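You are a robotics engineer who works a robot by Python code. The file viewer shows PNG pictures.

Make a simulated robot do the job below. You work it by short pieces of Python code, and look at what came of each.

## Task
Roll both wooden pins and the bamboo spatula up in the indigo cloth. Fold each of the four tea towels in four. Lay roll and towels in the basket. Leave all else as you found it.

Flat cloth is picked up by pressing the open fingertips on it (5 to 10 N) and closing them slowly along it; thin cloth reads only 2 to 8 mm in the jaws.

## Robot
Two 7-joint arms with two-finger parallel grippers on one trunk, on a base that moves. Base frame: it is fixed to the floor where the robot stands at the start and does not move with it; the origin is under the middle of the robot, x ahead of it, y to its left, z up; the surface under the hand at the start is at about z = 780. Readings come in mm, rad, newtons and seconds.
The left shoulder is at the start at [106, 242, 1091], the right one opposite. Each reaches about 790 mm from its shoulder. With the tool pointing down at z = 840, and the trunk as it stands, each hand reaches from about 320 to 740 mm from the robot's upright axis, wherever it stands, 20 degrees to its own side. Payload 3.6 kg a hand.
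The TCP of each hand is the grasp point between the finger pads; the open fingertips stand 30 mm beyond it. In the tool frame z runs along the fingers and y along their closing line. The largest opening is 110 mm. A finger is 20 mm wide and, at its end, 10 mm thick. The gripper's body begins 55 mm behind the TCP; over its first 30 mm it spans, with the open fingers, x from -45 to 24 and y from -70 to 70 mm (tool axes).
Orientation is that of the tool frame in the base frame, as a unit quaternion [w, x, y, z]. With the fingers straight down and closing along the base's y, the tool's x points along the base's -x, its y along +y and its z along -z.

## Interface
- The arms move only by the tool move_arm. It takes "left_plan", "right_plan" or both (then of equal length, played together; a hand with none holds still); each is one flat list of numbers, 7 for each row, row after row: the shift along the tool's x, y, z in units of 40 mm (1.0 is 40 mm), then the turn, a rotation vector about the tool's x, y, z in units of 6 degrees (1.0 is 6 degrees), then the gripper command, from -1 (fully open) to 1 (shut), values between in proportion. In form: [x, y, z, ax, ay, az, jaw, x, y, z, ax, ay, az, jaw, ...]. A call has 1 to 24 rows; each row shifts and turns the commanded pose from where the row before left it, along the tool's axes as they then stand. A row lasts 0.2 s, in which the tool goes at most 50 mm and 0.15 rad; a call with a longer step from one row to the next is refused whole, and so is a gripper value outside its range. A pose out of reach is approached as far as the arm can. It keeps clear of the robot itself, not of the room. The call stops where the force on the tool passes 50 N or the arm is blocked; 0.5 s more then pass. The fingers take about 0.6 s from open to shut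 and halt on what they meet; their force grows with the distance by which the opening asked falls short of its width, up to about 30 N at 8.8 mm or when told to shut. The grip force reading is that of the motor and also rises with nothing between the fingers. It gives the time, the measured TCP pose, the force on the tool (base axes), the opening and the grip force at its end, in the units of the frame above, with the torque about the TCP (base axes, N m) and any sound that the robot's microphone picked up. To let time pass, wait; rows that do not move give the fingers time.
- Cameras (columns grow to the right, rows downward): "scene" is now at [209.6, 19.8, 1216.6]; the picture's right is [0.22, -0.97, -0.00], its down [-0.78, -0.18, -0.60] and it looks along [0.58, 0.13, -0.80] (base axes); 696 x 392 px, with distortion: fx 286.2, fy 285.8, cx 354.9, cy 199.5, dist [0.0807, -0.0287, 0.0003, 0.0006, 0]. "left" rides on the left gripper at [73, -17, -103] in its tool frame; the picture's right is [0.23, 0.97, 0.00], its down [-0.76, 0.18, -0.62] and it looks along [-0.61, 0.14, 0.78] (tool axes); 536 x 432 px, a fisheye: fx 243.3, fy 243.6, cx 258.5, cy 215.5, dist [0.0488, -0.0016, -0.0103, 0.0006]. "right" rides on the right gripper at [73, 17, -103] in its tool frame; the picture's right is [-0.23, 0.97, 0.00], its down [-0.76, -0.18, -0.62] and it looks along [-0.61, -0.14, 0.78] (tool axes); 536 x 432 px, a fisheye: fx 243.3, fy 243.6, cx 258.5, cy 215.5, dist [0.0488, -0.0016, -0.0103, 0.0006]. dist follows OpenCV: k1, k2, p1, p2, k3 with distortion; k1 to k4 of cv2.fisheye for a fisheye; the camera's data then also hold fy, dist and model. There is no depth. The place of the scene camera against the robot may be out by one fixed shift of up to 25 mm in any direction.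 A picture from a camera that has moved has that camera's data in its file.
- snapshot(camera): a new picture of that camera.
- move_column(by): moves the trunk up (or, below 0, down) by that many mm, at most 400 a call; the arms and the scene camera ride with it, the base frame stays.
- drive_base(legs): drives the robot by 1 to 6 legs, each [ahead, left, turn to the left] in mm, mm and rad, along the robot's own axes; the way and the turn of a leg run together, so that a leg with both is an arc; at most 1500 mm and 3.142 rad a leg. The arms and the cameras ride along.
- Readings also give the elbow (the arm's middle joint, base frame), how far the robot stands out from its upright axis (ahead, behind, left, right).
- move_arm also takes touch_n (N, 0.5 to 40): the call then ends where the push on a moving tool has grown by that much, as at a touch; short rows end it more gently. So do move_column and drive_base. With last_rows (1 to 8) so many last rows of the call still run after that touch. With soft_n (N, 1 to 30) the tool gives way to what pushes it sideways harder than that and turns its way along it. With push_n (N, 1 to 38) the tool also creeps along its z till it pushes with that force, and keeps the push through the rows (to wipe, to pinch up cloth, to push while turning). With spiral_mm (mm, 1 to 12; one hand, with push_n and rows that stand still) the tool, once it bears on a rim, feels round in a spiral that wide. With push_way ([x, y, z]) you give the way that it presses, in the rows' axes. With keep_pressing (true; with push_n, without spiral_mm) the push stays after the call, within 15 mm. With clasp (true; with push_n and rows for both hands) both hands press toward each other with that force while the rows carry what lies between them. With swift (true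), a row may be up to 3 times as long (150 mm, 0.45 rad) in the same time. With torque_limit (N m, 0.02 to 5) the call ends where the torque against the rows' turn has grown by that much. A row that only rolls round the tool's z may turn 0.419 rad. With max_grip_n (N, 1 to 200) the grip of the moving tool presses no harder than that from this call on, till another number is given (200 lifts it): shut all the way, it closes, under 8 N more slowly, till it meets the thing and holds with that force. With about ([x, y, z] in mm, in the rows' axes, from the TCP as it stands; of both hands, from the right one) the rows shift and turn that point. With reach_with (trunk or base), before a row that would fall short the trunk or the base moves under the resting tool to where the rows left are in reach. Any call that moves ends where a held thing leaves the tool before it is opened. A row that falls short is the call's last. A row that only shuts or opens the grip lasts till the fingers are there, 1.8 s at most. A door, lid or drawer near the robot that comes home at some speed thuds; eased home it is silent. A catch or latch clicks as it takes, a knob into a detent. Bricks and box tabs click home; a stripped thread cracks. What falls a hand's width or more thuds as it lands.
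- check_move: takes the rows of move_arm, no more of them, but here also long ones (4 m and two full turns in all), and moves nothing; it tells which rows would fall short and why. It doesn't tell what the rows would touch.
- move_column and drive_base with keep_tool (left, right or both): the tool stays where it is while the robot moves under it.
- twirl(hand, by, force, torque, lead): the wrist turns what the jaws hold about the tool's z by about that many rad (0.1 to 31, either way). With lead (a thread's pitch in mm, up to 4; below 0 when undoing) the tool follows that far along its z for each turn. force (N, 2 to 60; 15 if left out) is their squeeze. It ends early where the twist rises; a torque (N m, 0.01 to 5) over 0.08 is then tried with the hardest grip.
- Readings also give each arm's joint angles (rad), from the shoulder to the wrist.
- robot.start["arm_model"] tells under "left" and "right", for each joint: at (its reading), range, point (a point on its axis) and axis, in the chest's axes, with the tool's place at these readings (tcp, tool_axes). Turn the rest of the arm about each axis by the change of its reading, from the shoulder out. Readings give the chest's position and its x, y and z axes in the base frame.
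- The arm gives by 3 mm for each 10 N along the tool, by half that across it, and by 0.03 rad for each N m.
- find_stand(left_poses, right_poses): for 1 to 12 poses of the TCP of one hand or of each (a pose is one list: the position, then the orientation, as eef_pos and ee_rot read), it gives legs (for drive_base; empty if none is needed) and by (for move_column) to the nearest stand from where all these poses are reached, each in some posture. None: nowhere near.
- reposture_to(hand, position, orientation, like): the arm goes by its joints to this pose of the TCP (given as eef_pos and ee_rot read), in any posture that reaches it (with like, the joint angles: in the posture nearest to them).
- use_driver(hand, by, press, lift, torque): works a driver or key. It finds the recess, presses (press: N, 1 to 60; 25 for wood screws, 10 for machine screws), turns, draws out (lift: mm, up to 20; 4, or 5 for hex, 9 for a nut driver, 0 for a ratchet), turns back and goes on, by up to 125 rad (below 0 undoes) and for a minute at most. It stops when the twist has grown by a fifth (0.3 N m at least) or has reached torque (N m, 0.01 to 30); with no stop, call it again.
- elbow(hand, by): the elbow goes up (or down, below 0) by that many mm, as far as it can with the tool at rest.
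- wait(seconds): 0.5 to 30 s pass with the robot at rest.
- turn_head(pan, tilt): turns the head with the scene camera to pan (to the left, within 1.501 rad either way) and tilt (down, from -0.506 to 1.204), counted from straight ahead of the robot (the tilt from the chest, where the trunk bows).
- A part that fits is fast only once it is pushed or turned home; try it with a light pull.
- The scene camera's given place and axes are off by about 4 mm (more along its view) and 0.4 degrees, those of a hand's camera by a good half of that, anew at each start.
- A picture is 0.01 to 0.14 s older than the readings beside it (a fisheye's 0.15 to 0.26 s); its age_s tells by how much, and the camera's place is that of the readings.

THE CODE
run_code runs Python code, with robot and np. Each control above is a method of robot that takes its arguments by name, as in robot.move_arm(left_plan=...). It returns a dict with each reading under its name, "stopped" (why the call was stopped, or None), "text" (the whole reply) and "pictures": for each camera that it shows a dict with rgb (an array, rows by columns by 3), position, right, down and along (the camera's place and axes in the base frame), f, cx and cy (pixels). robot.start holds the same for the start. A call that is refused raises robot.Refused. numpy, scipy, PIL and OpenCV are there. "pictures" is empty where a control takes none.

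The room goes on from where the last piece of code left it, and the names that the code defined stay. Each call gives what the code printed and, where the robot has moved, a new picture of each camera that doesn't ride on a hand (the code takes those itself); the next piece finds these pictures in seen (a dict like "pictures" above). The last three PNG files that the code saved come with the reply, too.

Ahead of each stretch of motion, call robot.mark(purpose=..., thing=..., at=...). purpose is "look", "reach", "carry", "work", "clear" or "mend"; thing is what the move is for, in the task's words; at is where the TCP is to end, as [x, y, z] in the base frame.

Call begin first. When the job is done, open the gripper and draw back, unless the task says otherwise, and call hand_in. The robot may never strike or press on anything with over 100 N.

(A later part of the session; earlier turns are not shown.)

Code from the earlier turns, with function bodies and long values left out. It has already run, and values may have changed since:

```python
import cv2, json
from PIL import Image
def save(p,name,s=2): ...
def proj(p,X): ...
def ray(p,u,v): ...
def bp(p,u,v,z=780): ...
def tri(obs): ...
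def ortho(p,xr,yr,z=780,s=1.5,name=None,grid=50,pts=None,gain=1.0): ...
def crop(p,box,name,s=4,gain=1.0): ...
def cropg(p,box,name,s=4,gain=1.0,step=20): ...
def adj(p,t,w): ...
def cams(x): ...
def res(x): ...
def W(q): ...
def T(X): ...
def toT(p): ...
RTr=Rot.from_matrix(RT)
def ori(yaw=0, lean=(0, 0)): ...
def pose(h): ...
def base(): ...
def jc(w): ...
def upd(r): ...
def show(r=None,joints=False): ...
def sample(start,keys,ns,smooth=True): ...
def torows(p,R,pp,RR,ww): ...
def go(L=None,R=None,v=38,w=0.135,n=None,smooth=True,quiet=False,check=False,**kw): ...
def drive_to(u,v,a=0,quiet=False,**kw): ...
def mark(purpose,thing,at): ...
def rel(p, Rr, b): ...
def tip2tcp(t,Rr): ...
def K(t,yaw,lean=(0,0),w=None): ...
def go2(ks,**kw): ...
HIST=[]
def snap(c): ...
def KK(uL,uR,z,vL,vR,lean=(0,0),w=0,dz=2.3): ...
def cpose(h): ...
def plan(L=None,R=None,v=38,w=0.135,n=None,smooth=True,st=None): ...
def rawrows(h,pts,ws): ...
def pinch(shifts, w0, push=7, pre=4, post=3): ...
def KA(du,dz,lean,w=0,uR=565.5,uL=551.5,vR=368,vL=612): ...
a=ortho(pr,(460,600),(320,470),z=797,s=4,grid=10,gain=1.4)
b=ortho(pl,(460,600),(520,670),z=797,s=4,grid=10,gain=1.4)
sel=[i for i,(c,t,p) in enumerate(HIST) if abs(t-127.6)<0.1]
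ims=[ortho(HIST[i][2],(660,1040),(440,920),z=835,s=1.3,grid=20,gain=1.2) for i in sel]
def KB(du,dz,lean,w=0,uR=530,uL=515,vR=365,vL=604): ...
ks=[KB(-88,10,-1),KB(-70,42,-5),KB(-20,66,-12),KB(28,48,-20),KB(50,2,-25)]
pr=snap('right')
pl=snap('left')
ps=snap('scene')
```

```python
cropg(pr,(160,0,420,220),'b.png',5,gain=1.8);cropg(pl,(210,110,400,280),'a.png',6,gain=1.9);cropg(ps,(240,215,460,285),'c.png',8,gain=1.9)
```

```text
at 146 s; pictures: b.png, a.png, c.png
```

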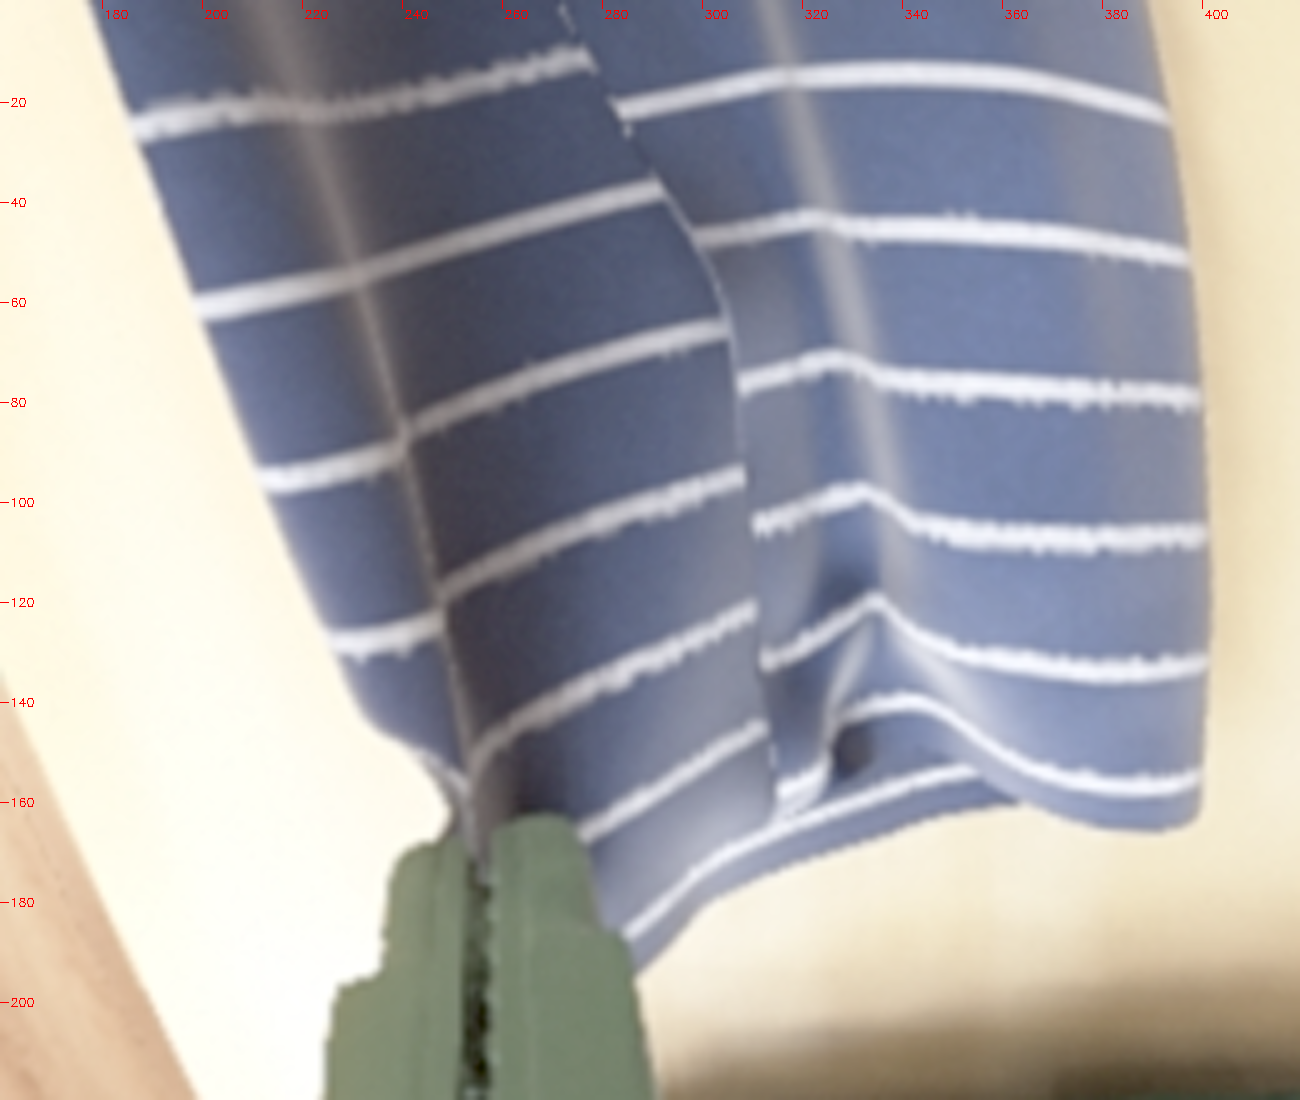

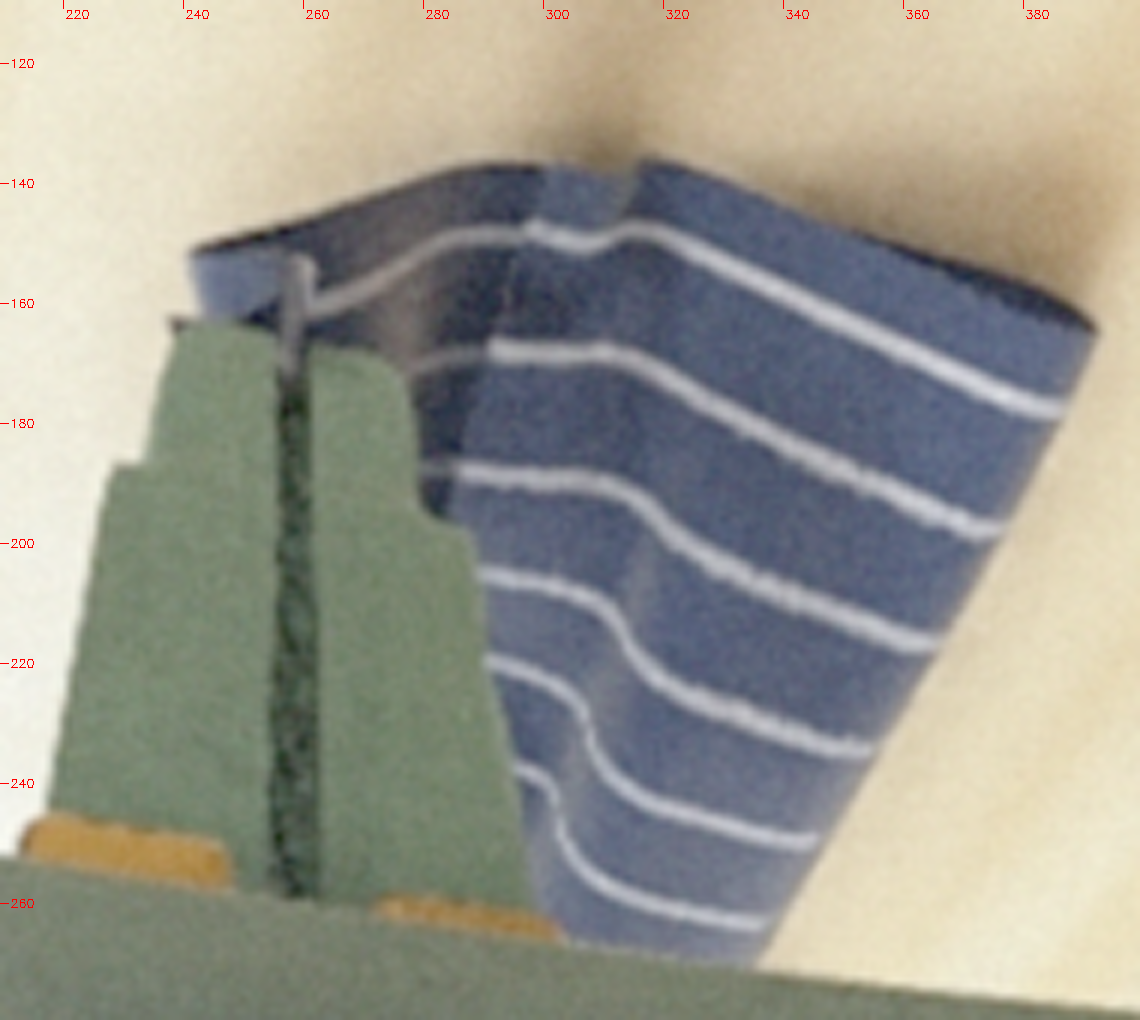

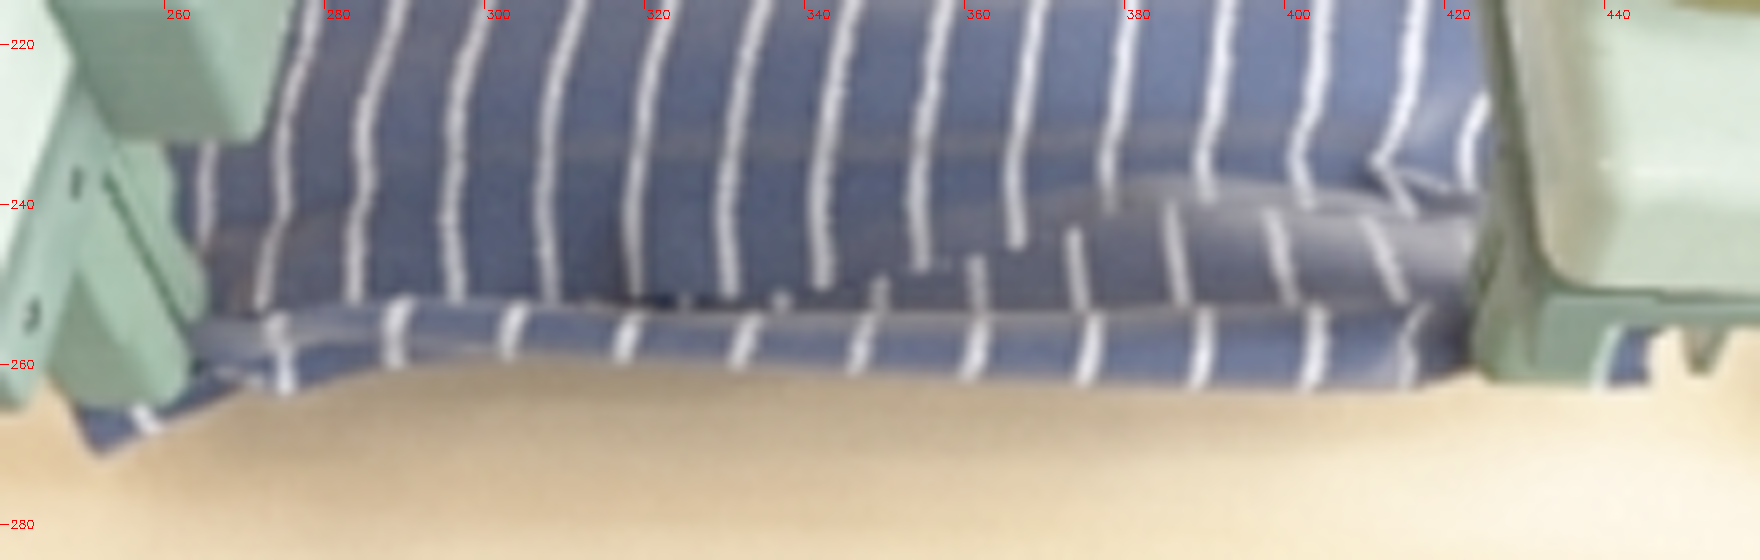

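```python
go(L=[K([497,604,868],-90,(-12,0)),K([548,604,850],-90,(-20,0)),K([574,604,804],-90,(-27,0))],
   R=[K([510,365,851],-90,(-12,0)),K([553,365,838],-90,(-20,0)),K([580,365,808],-90,(-27,0))],v=12,w=0.07)
pr=snap('right');pl=snap('left');ps=snap('scene')
save(pr,'b.png');save(pl,'a.png');cropg(ps,(200,130,500,330),'c.png',5)
```

```text
| left joints allow a turn about the tool's z of: [3.491, -3.316]
  | right joints allow a turn about the tool's z of: [4.538, -1.571]
left p [587.5 604.  830.4] z [-0.45, 0.0, -0.89] yaw -90 F [ 0.5 -0.5  0.1] w 1.8 g 30.2 
right p [594.3 364.2 835.6] z [-0.45, 0.0, -0.89] yaw -90 F [0.1 1.  0.1] w 1.8 g 30.4 
t 149.7 base 55 462 -0.003
at 150 s; pictures: scene, b.png, a.png, c.png
```

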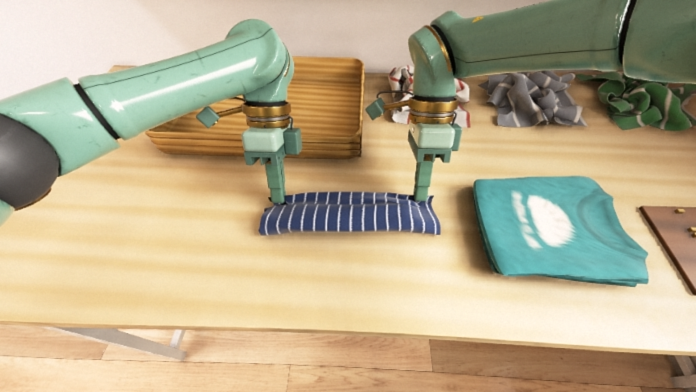

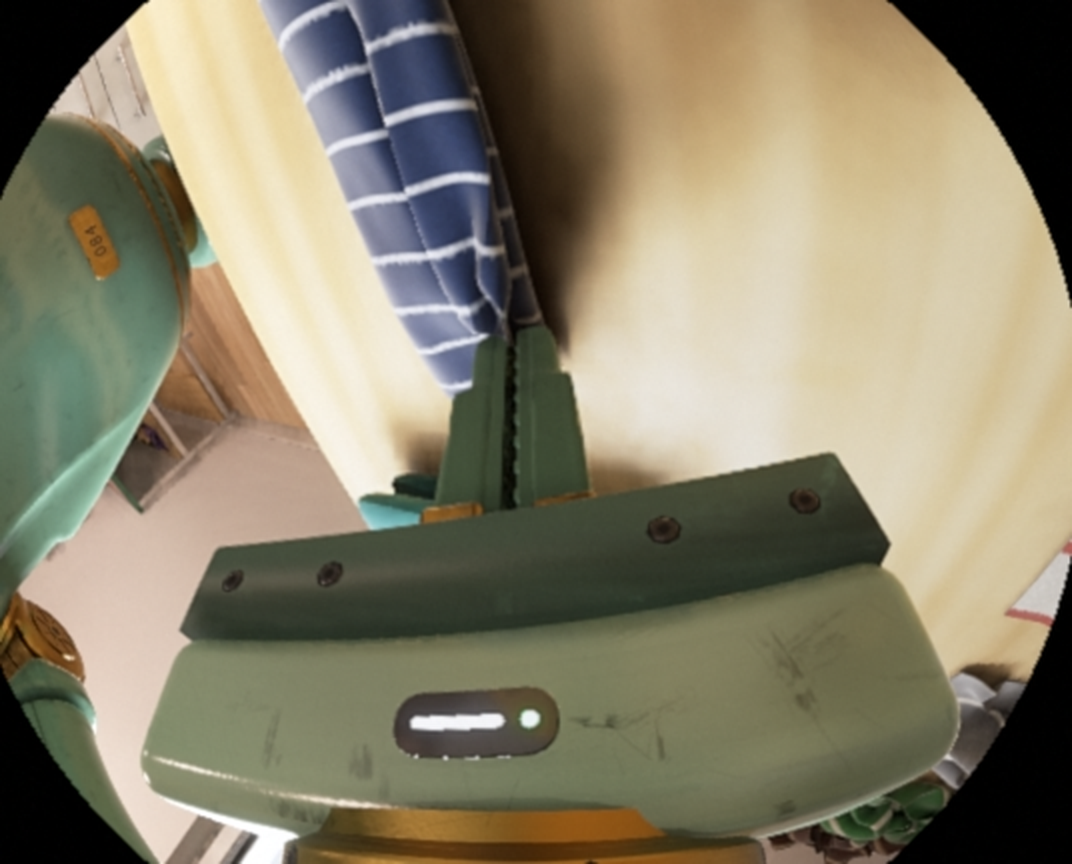

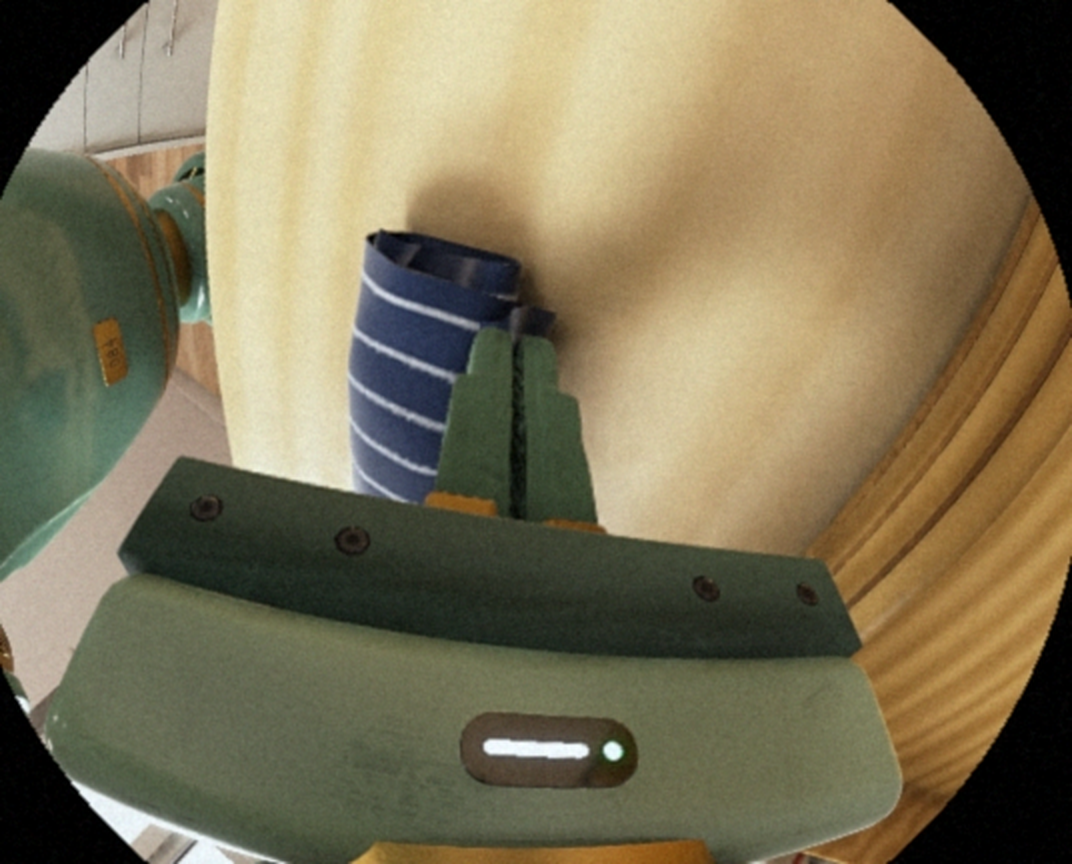

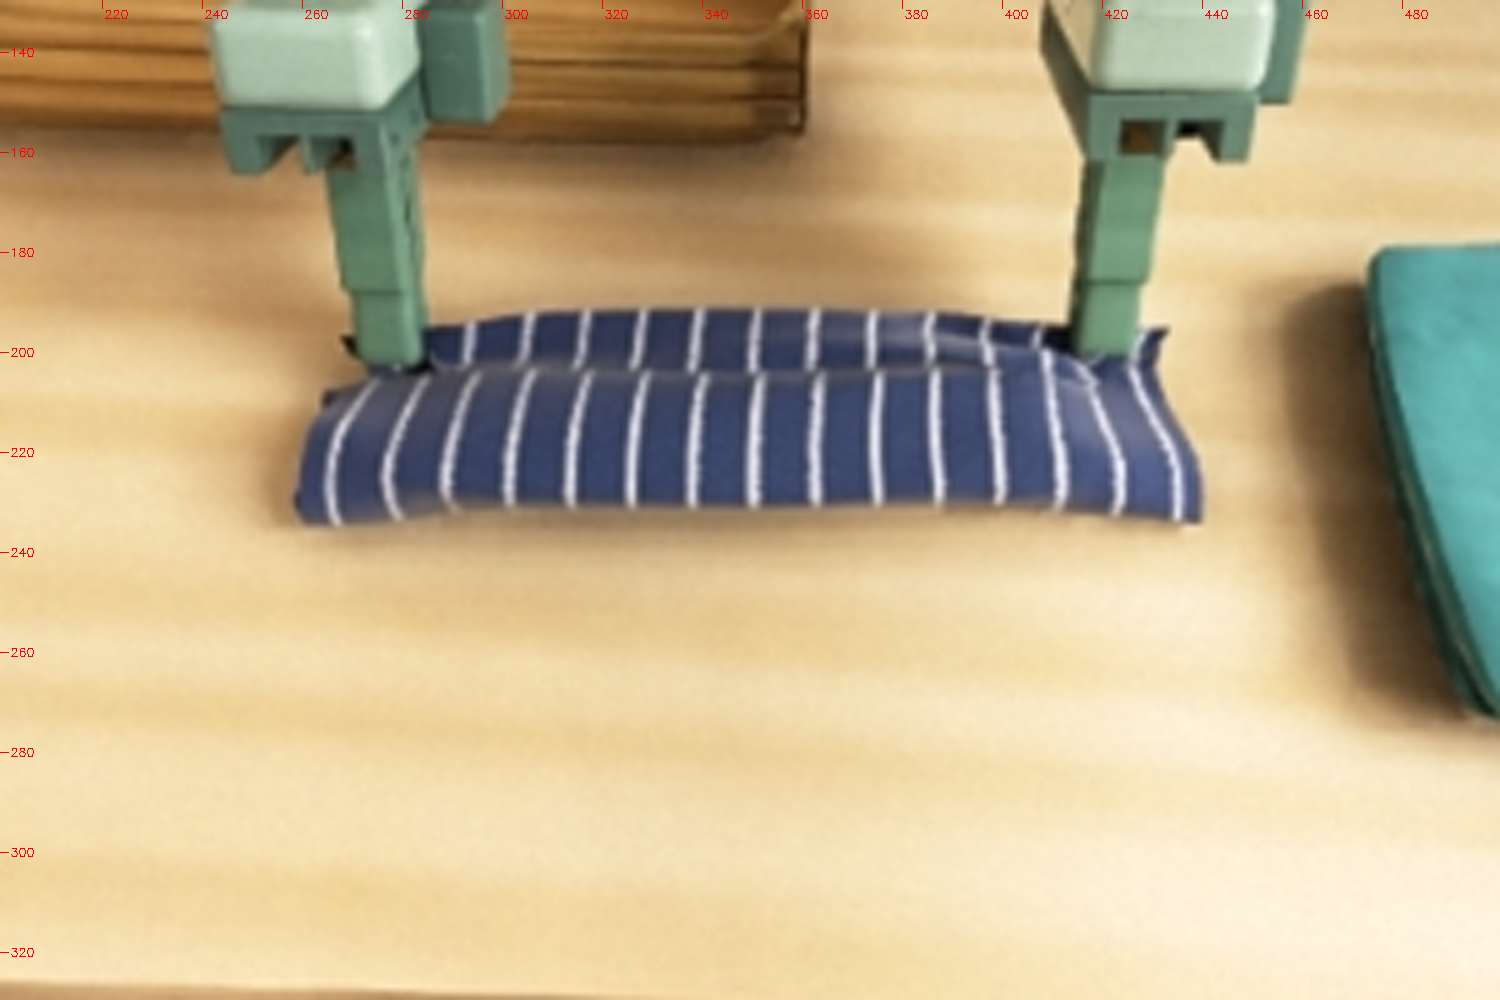

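```python
go(L=[K([580,604,797],-90,(-27,0))],R=[K([589,365,797],-90,(-27,0))],v=5,quiet=True)
mark('clear','indigo roll',[600,375,868])
go(L=[K([585,604,796],-90,(-27,0),18),K([603,602,818],-90,(-18,0),26),K([590,590,845],-90,(0,0),50)],
   R=[K([594,365,796],-90,(-27,0),18),K([612,366,816],-90,(-18,0),26),K([598,378,843],-90,(0,0),50)],v=11,w=0.09,n=[3,None,None])
pr=snap('right');pl=snap('left');ps=snap('scene')
save(pr,'b.png');save(pl,'a.png');cropg(ps,(200,130,500,330),'c.png',5)
```

```text
| left joints allow a turn about the tool's z of: [3.665, -3.316]
  | right joints allow a turn about the tool's z of: [3.84, -2.094]
left p [589.8 589.4 875.6] z [0.0, -0.0, -1.0] yaw -90 F [-0.1 -0.3 -0.2] w 49.8 g 0.0 
right p [597.9 378.  872.9] z [0.01, -0.0, -1.0] yaw -90 F [-0.  -0.1  0.1] w 49.8 g 0.1 
t 154.4 base 55 462 -0.003
at 154 s; pictures: scene, b.png, a.png, c.png
```

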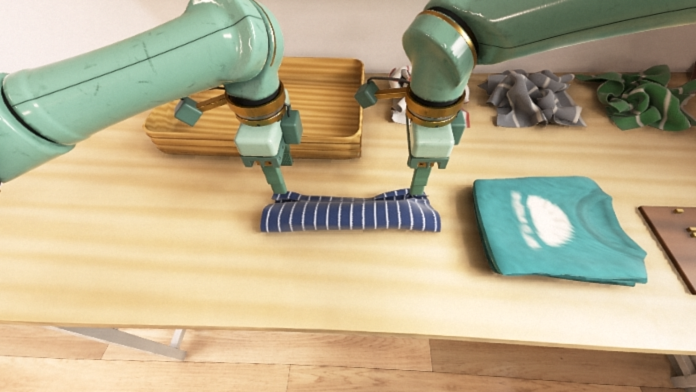

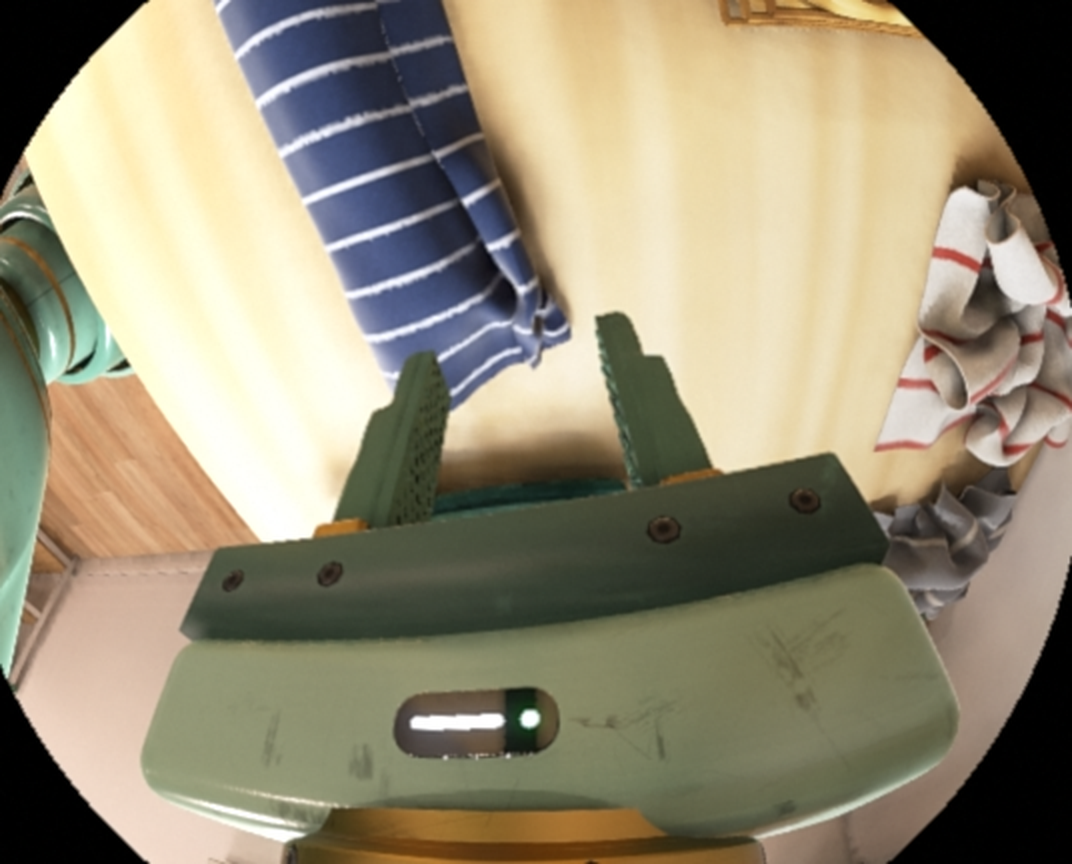

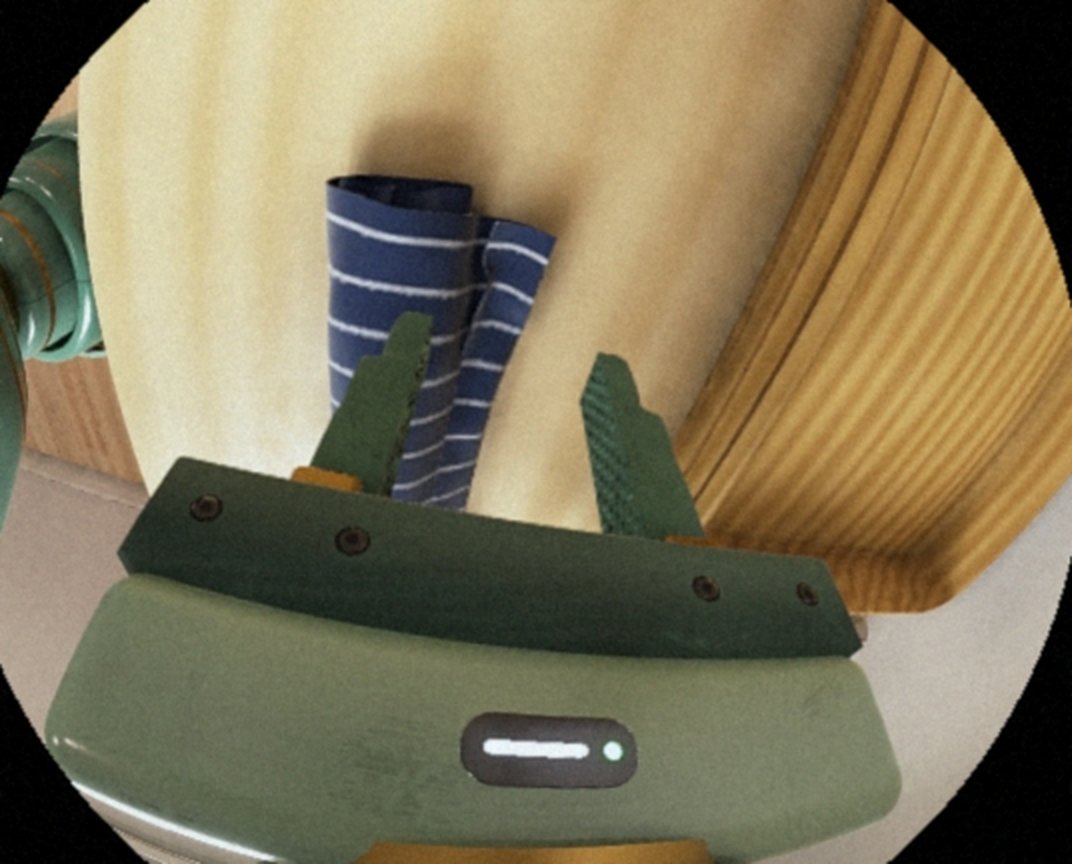

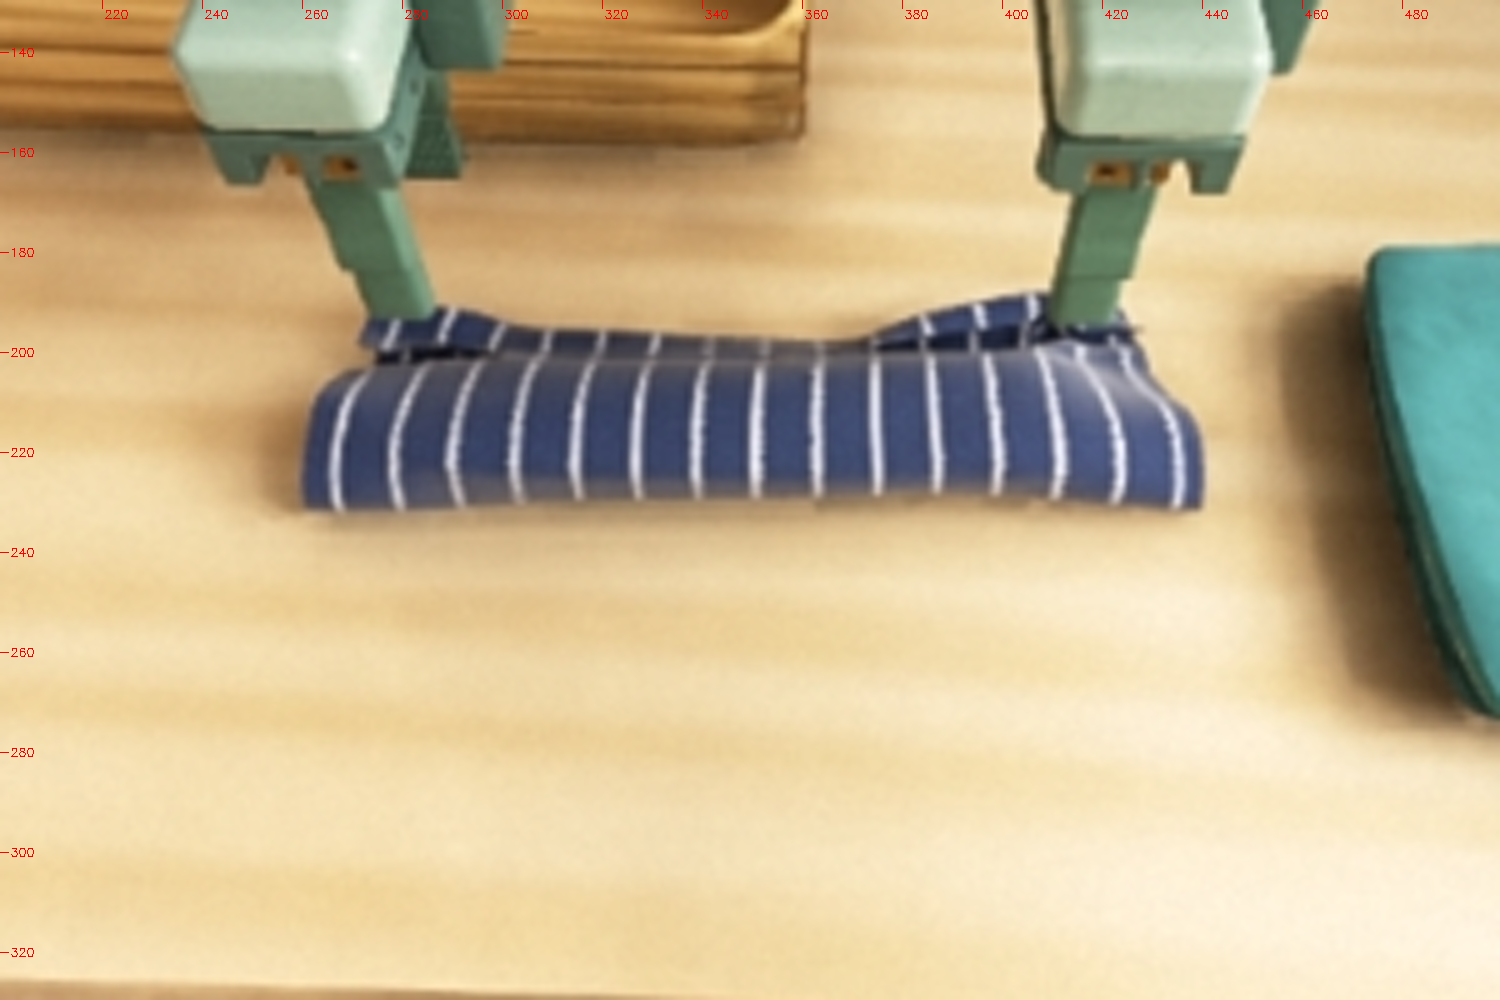

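```python
ims=[ortho(p,(490,630),(320,650),z=798,s=4,grid=10,gain=1.6) for p in (ps,pr,pl)]
Image.fromarray(np.vstack(ims)).save('o1.png')
cropg(pr,(100,0,310,215),'b.png',5,gain=1.8);cropg(pl,(150,75,300,265),'a.png',6,gain=1.9)
print(pr['position'],pl['position'])
```

```text
[614.9 451.4 975.7] [572.4 663.3 977.4]
at 154 s; pictures: o1.png, b.png, a.png
```

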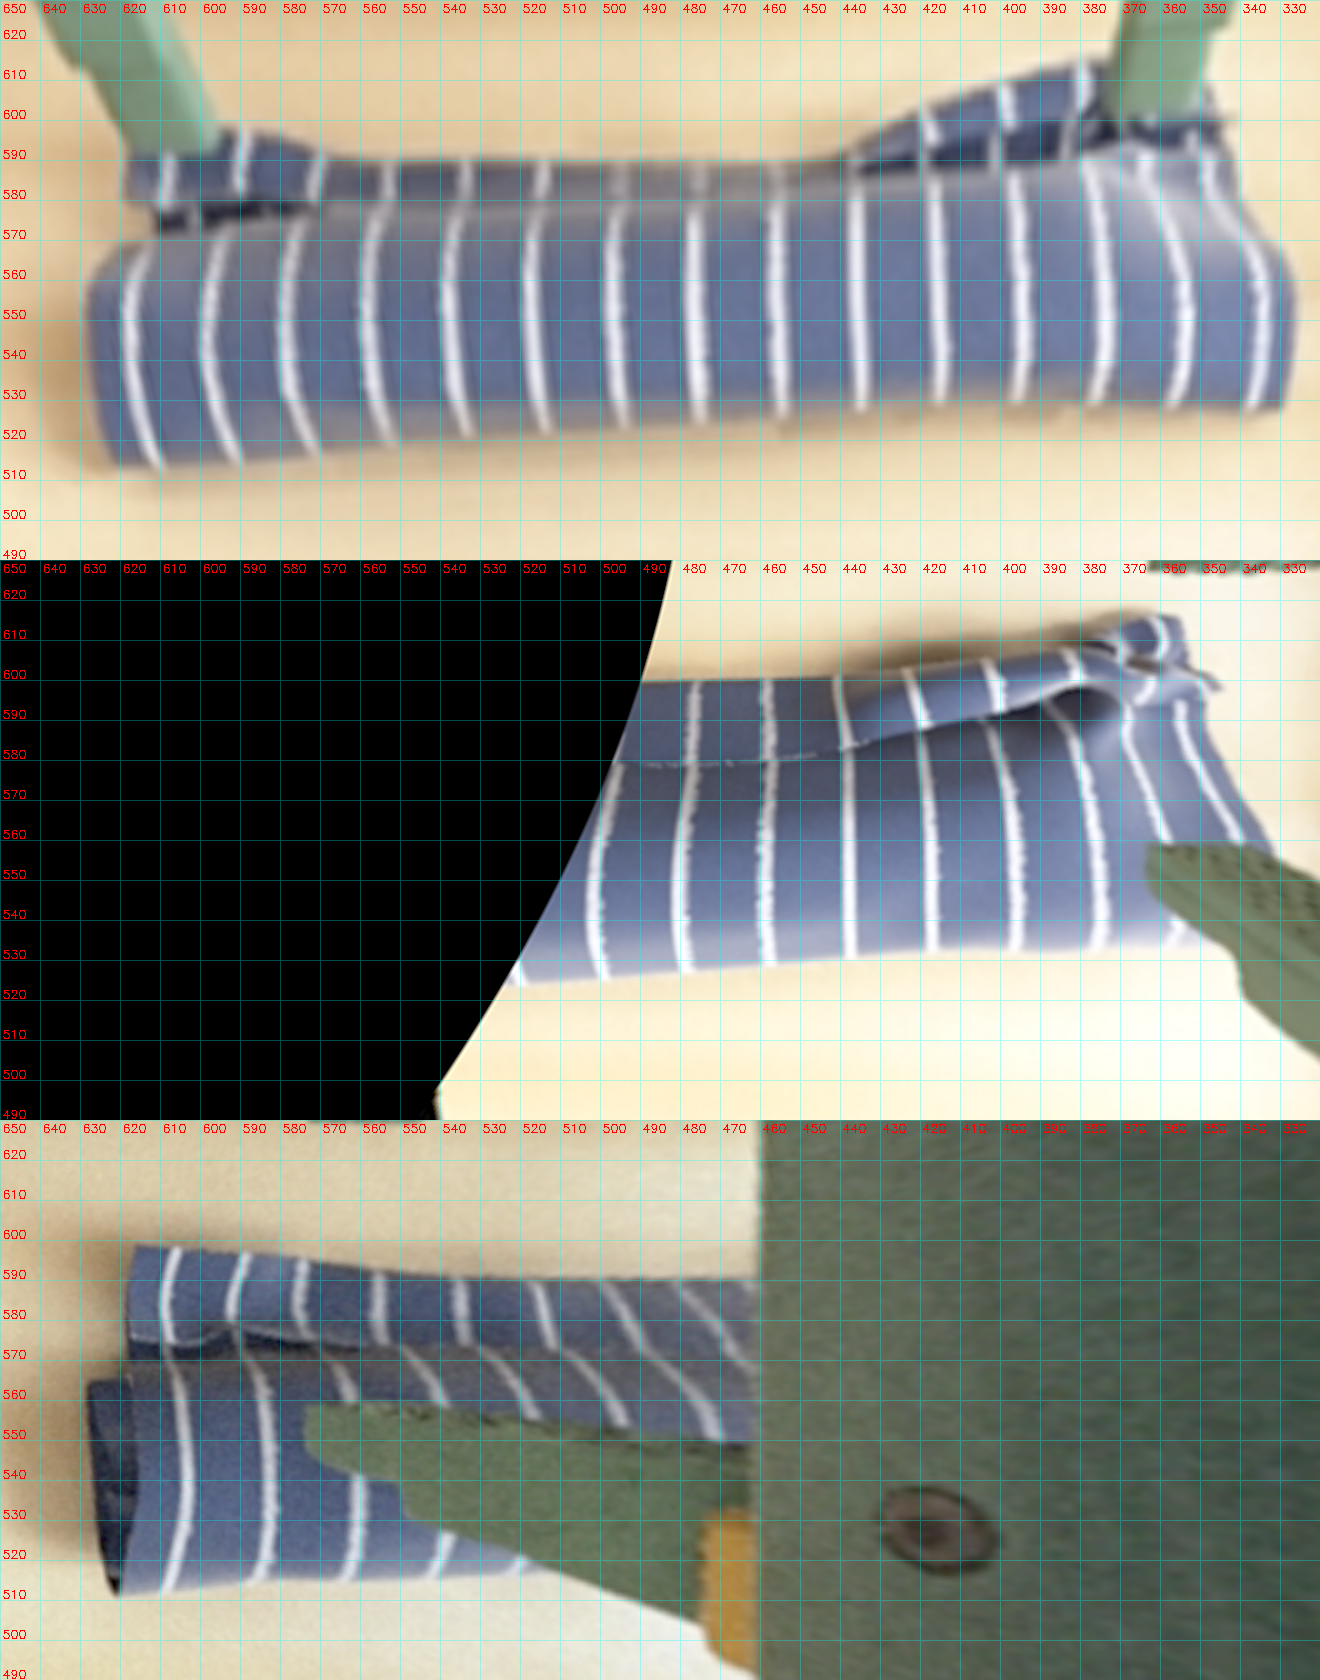

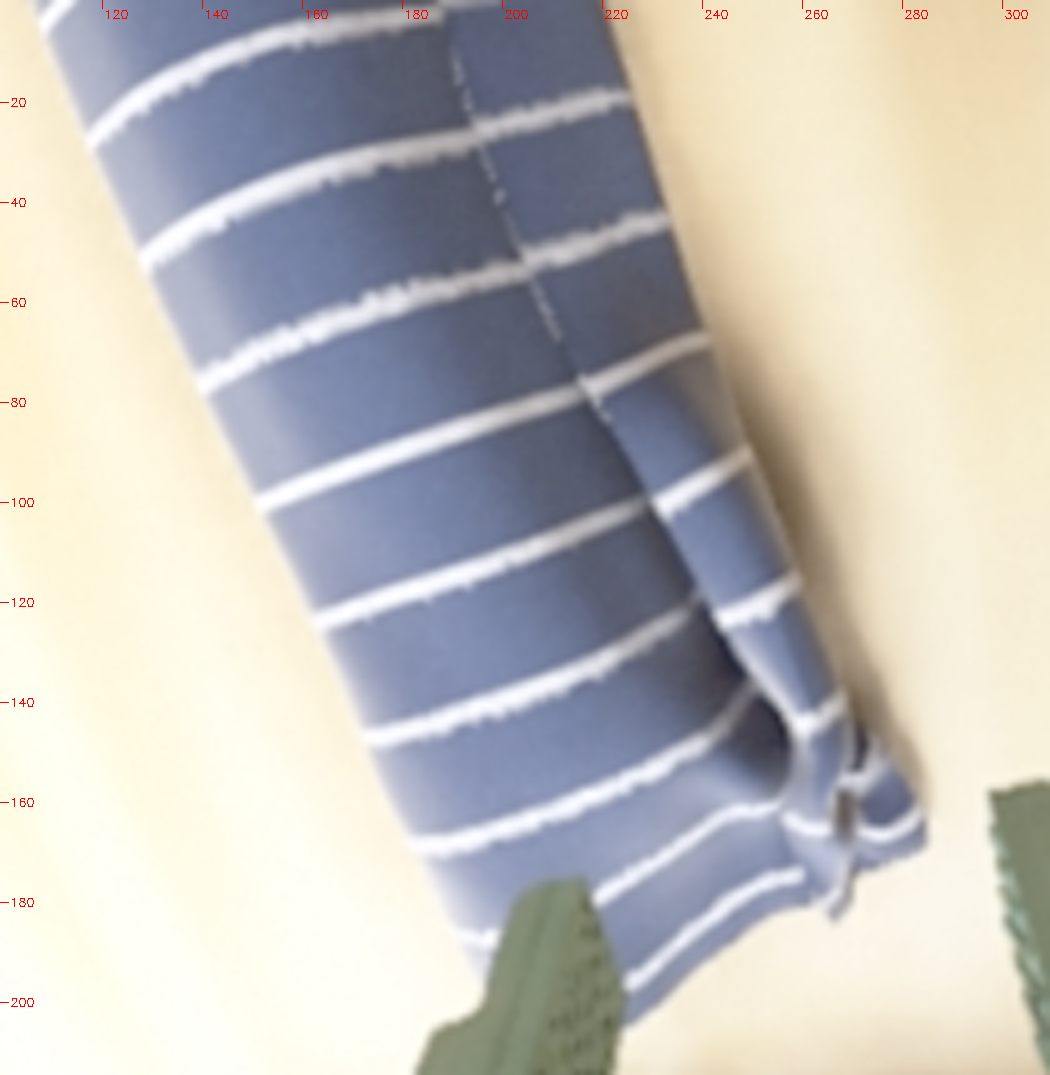

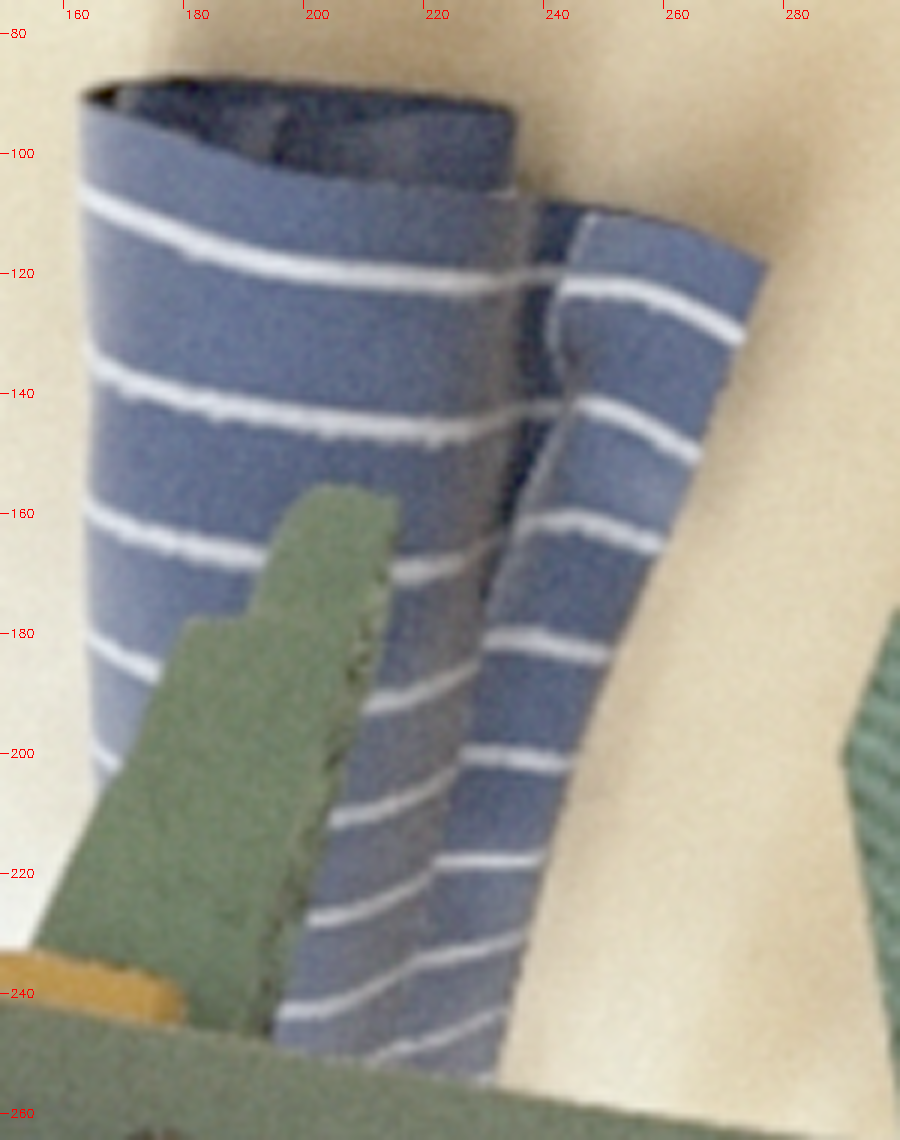

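```python
def overlay(p,curves,name,s=2):
    im=cv2.resize(p['rgb'],None,fx=s,fy=s,interpolation=cv2.INTER_CUBIC)
    for col,c in curves:
        uv=proj(p,np.array(c,float)); ok=uv[:,0]>-1000
        for a,b,o in zip(uv[:-1],uv[1:],ok[:-1]&ok[1:]):
            if o: cv2.line(im,tuple(((a+.5)*s).astype(int).tolist()),tuple(((b+.5)*s).astype(int).tolist()),col,1)
    Image.fromarray(im).save(name)
def rings(b):
    t=np.linspace(0,2*np.pi,90); out=[]
    for Rr,z,col in ((100,770,(255,0,0)),(150,770,(255,255,0)),(200,770,(0,255,255)),(270,100,(0,0,255)),(100,400,(255,0,255))):
        out.append((col,np.stack([b[0]+Rr*np.cos(t),b[1]+Rr*np.sin(t),0*t+z],1)))
    return out
overlay(HIST[29][2],rings((55,462)),'a.png');overlay(HIST[28][2],rings((55,462)),'b.png')
def q7(p,Rr):
    q=(RTr*Rr).as_quat(); return [float(x) for x in W(p)]+[float(q[3]),float(q[0]),float(q[1]),float(q[2])]
for lean in (0,15,30):
    k=K([928,680,795],-90,(lean,0)); r=robot.find_stand(left_poses=[q7(k[0],k[1])]); print(lean,r['text'])
```

```text
0 legs: [[150.0, 75.0, 0.0], [0.0, 0.0, -1.047]]
by: 0.0
15 legs: [[150.0, 0.0, 0.0], [0.0, 0.0, -0.524]]
by: 0.0
30 legs: [[150.0, 0.0, 0.0], [0.0, 0.0, -0.262]]
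by: 0.0
at 154 s; pictures: scene, a.png, b.png
```

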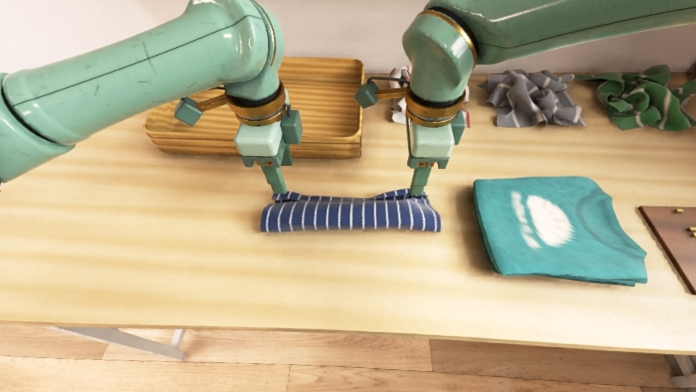

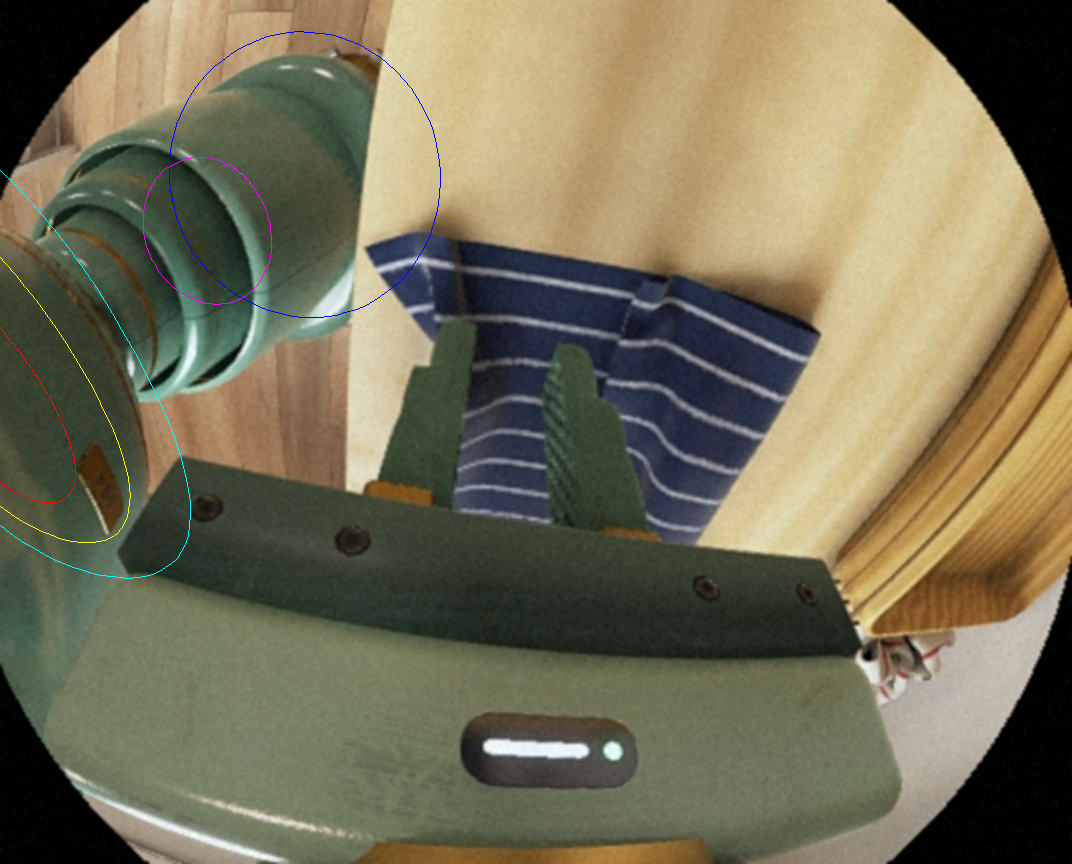

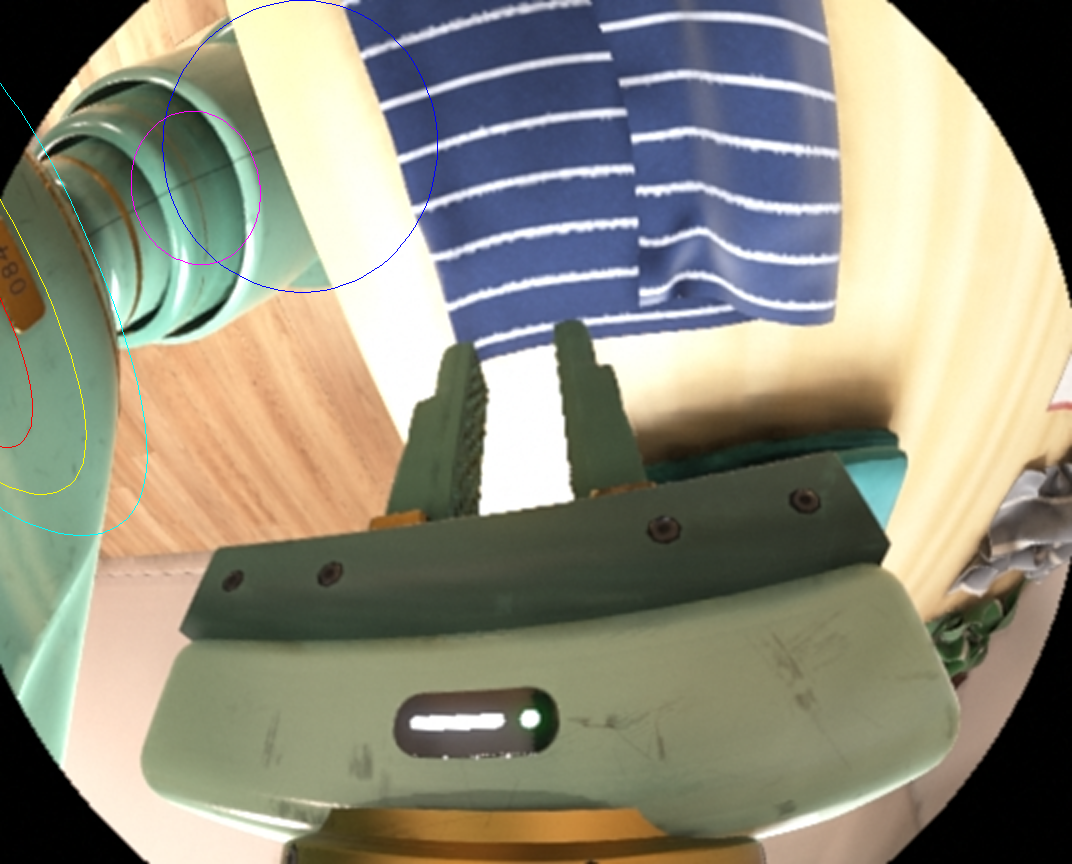

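```python
mark('reach','indigo roll',[548,479,856])
go(L=[K([570,540,845],-88,w=64),K([549,479,826],-86,w=68)],R=[K([560,290,870],-70,w=40),K([500,215,890],-45,w=30)],v=[24,22])
pl=snap('left');ps=snap('scene')
ortho(pl,(490,630),(400,640),z=797,s=5,grid=10,gain=1.6,name='o1.png');save(pl,'a.png');print(pl['position'])
```

```text
| left joints allow a turn about the tool's z of: [3.84, -3.316]
  | right joints allow a turn about the tool's z of: [4.887, -1.222]
left p [549.5 479.3 855.4] z [-0.0, 0.01, -1.0] yaw -86 F [-0.1 -0.1  0.1] w 66.8 g 0.1 
right p [500.3 215.  920.3] z [-0.0, -0.0, -1.0] yaw -45 F [1.9 0.3 0.5] w 29.8 g 0.1 
t 156.8 base 55 462 -0.003
[528.1 550.7 958.2]
at 157 s; pictures: scene, o1.png, a.png
```

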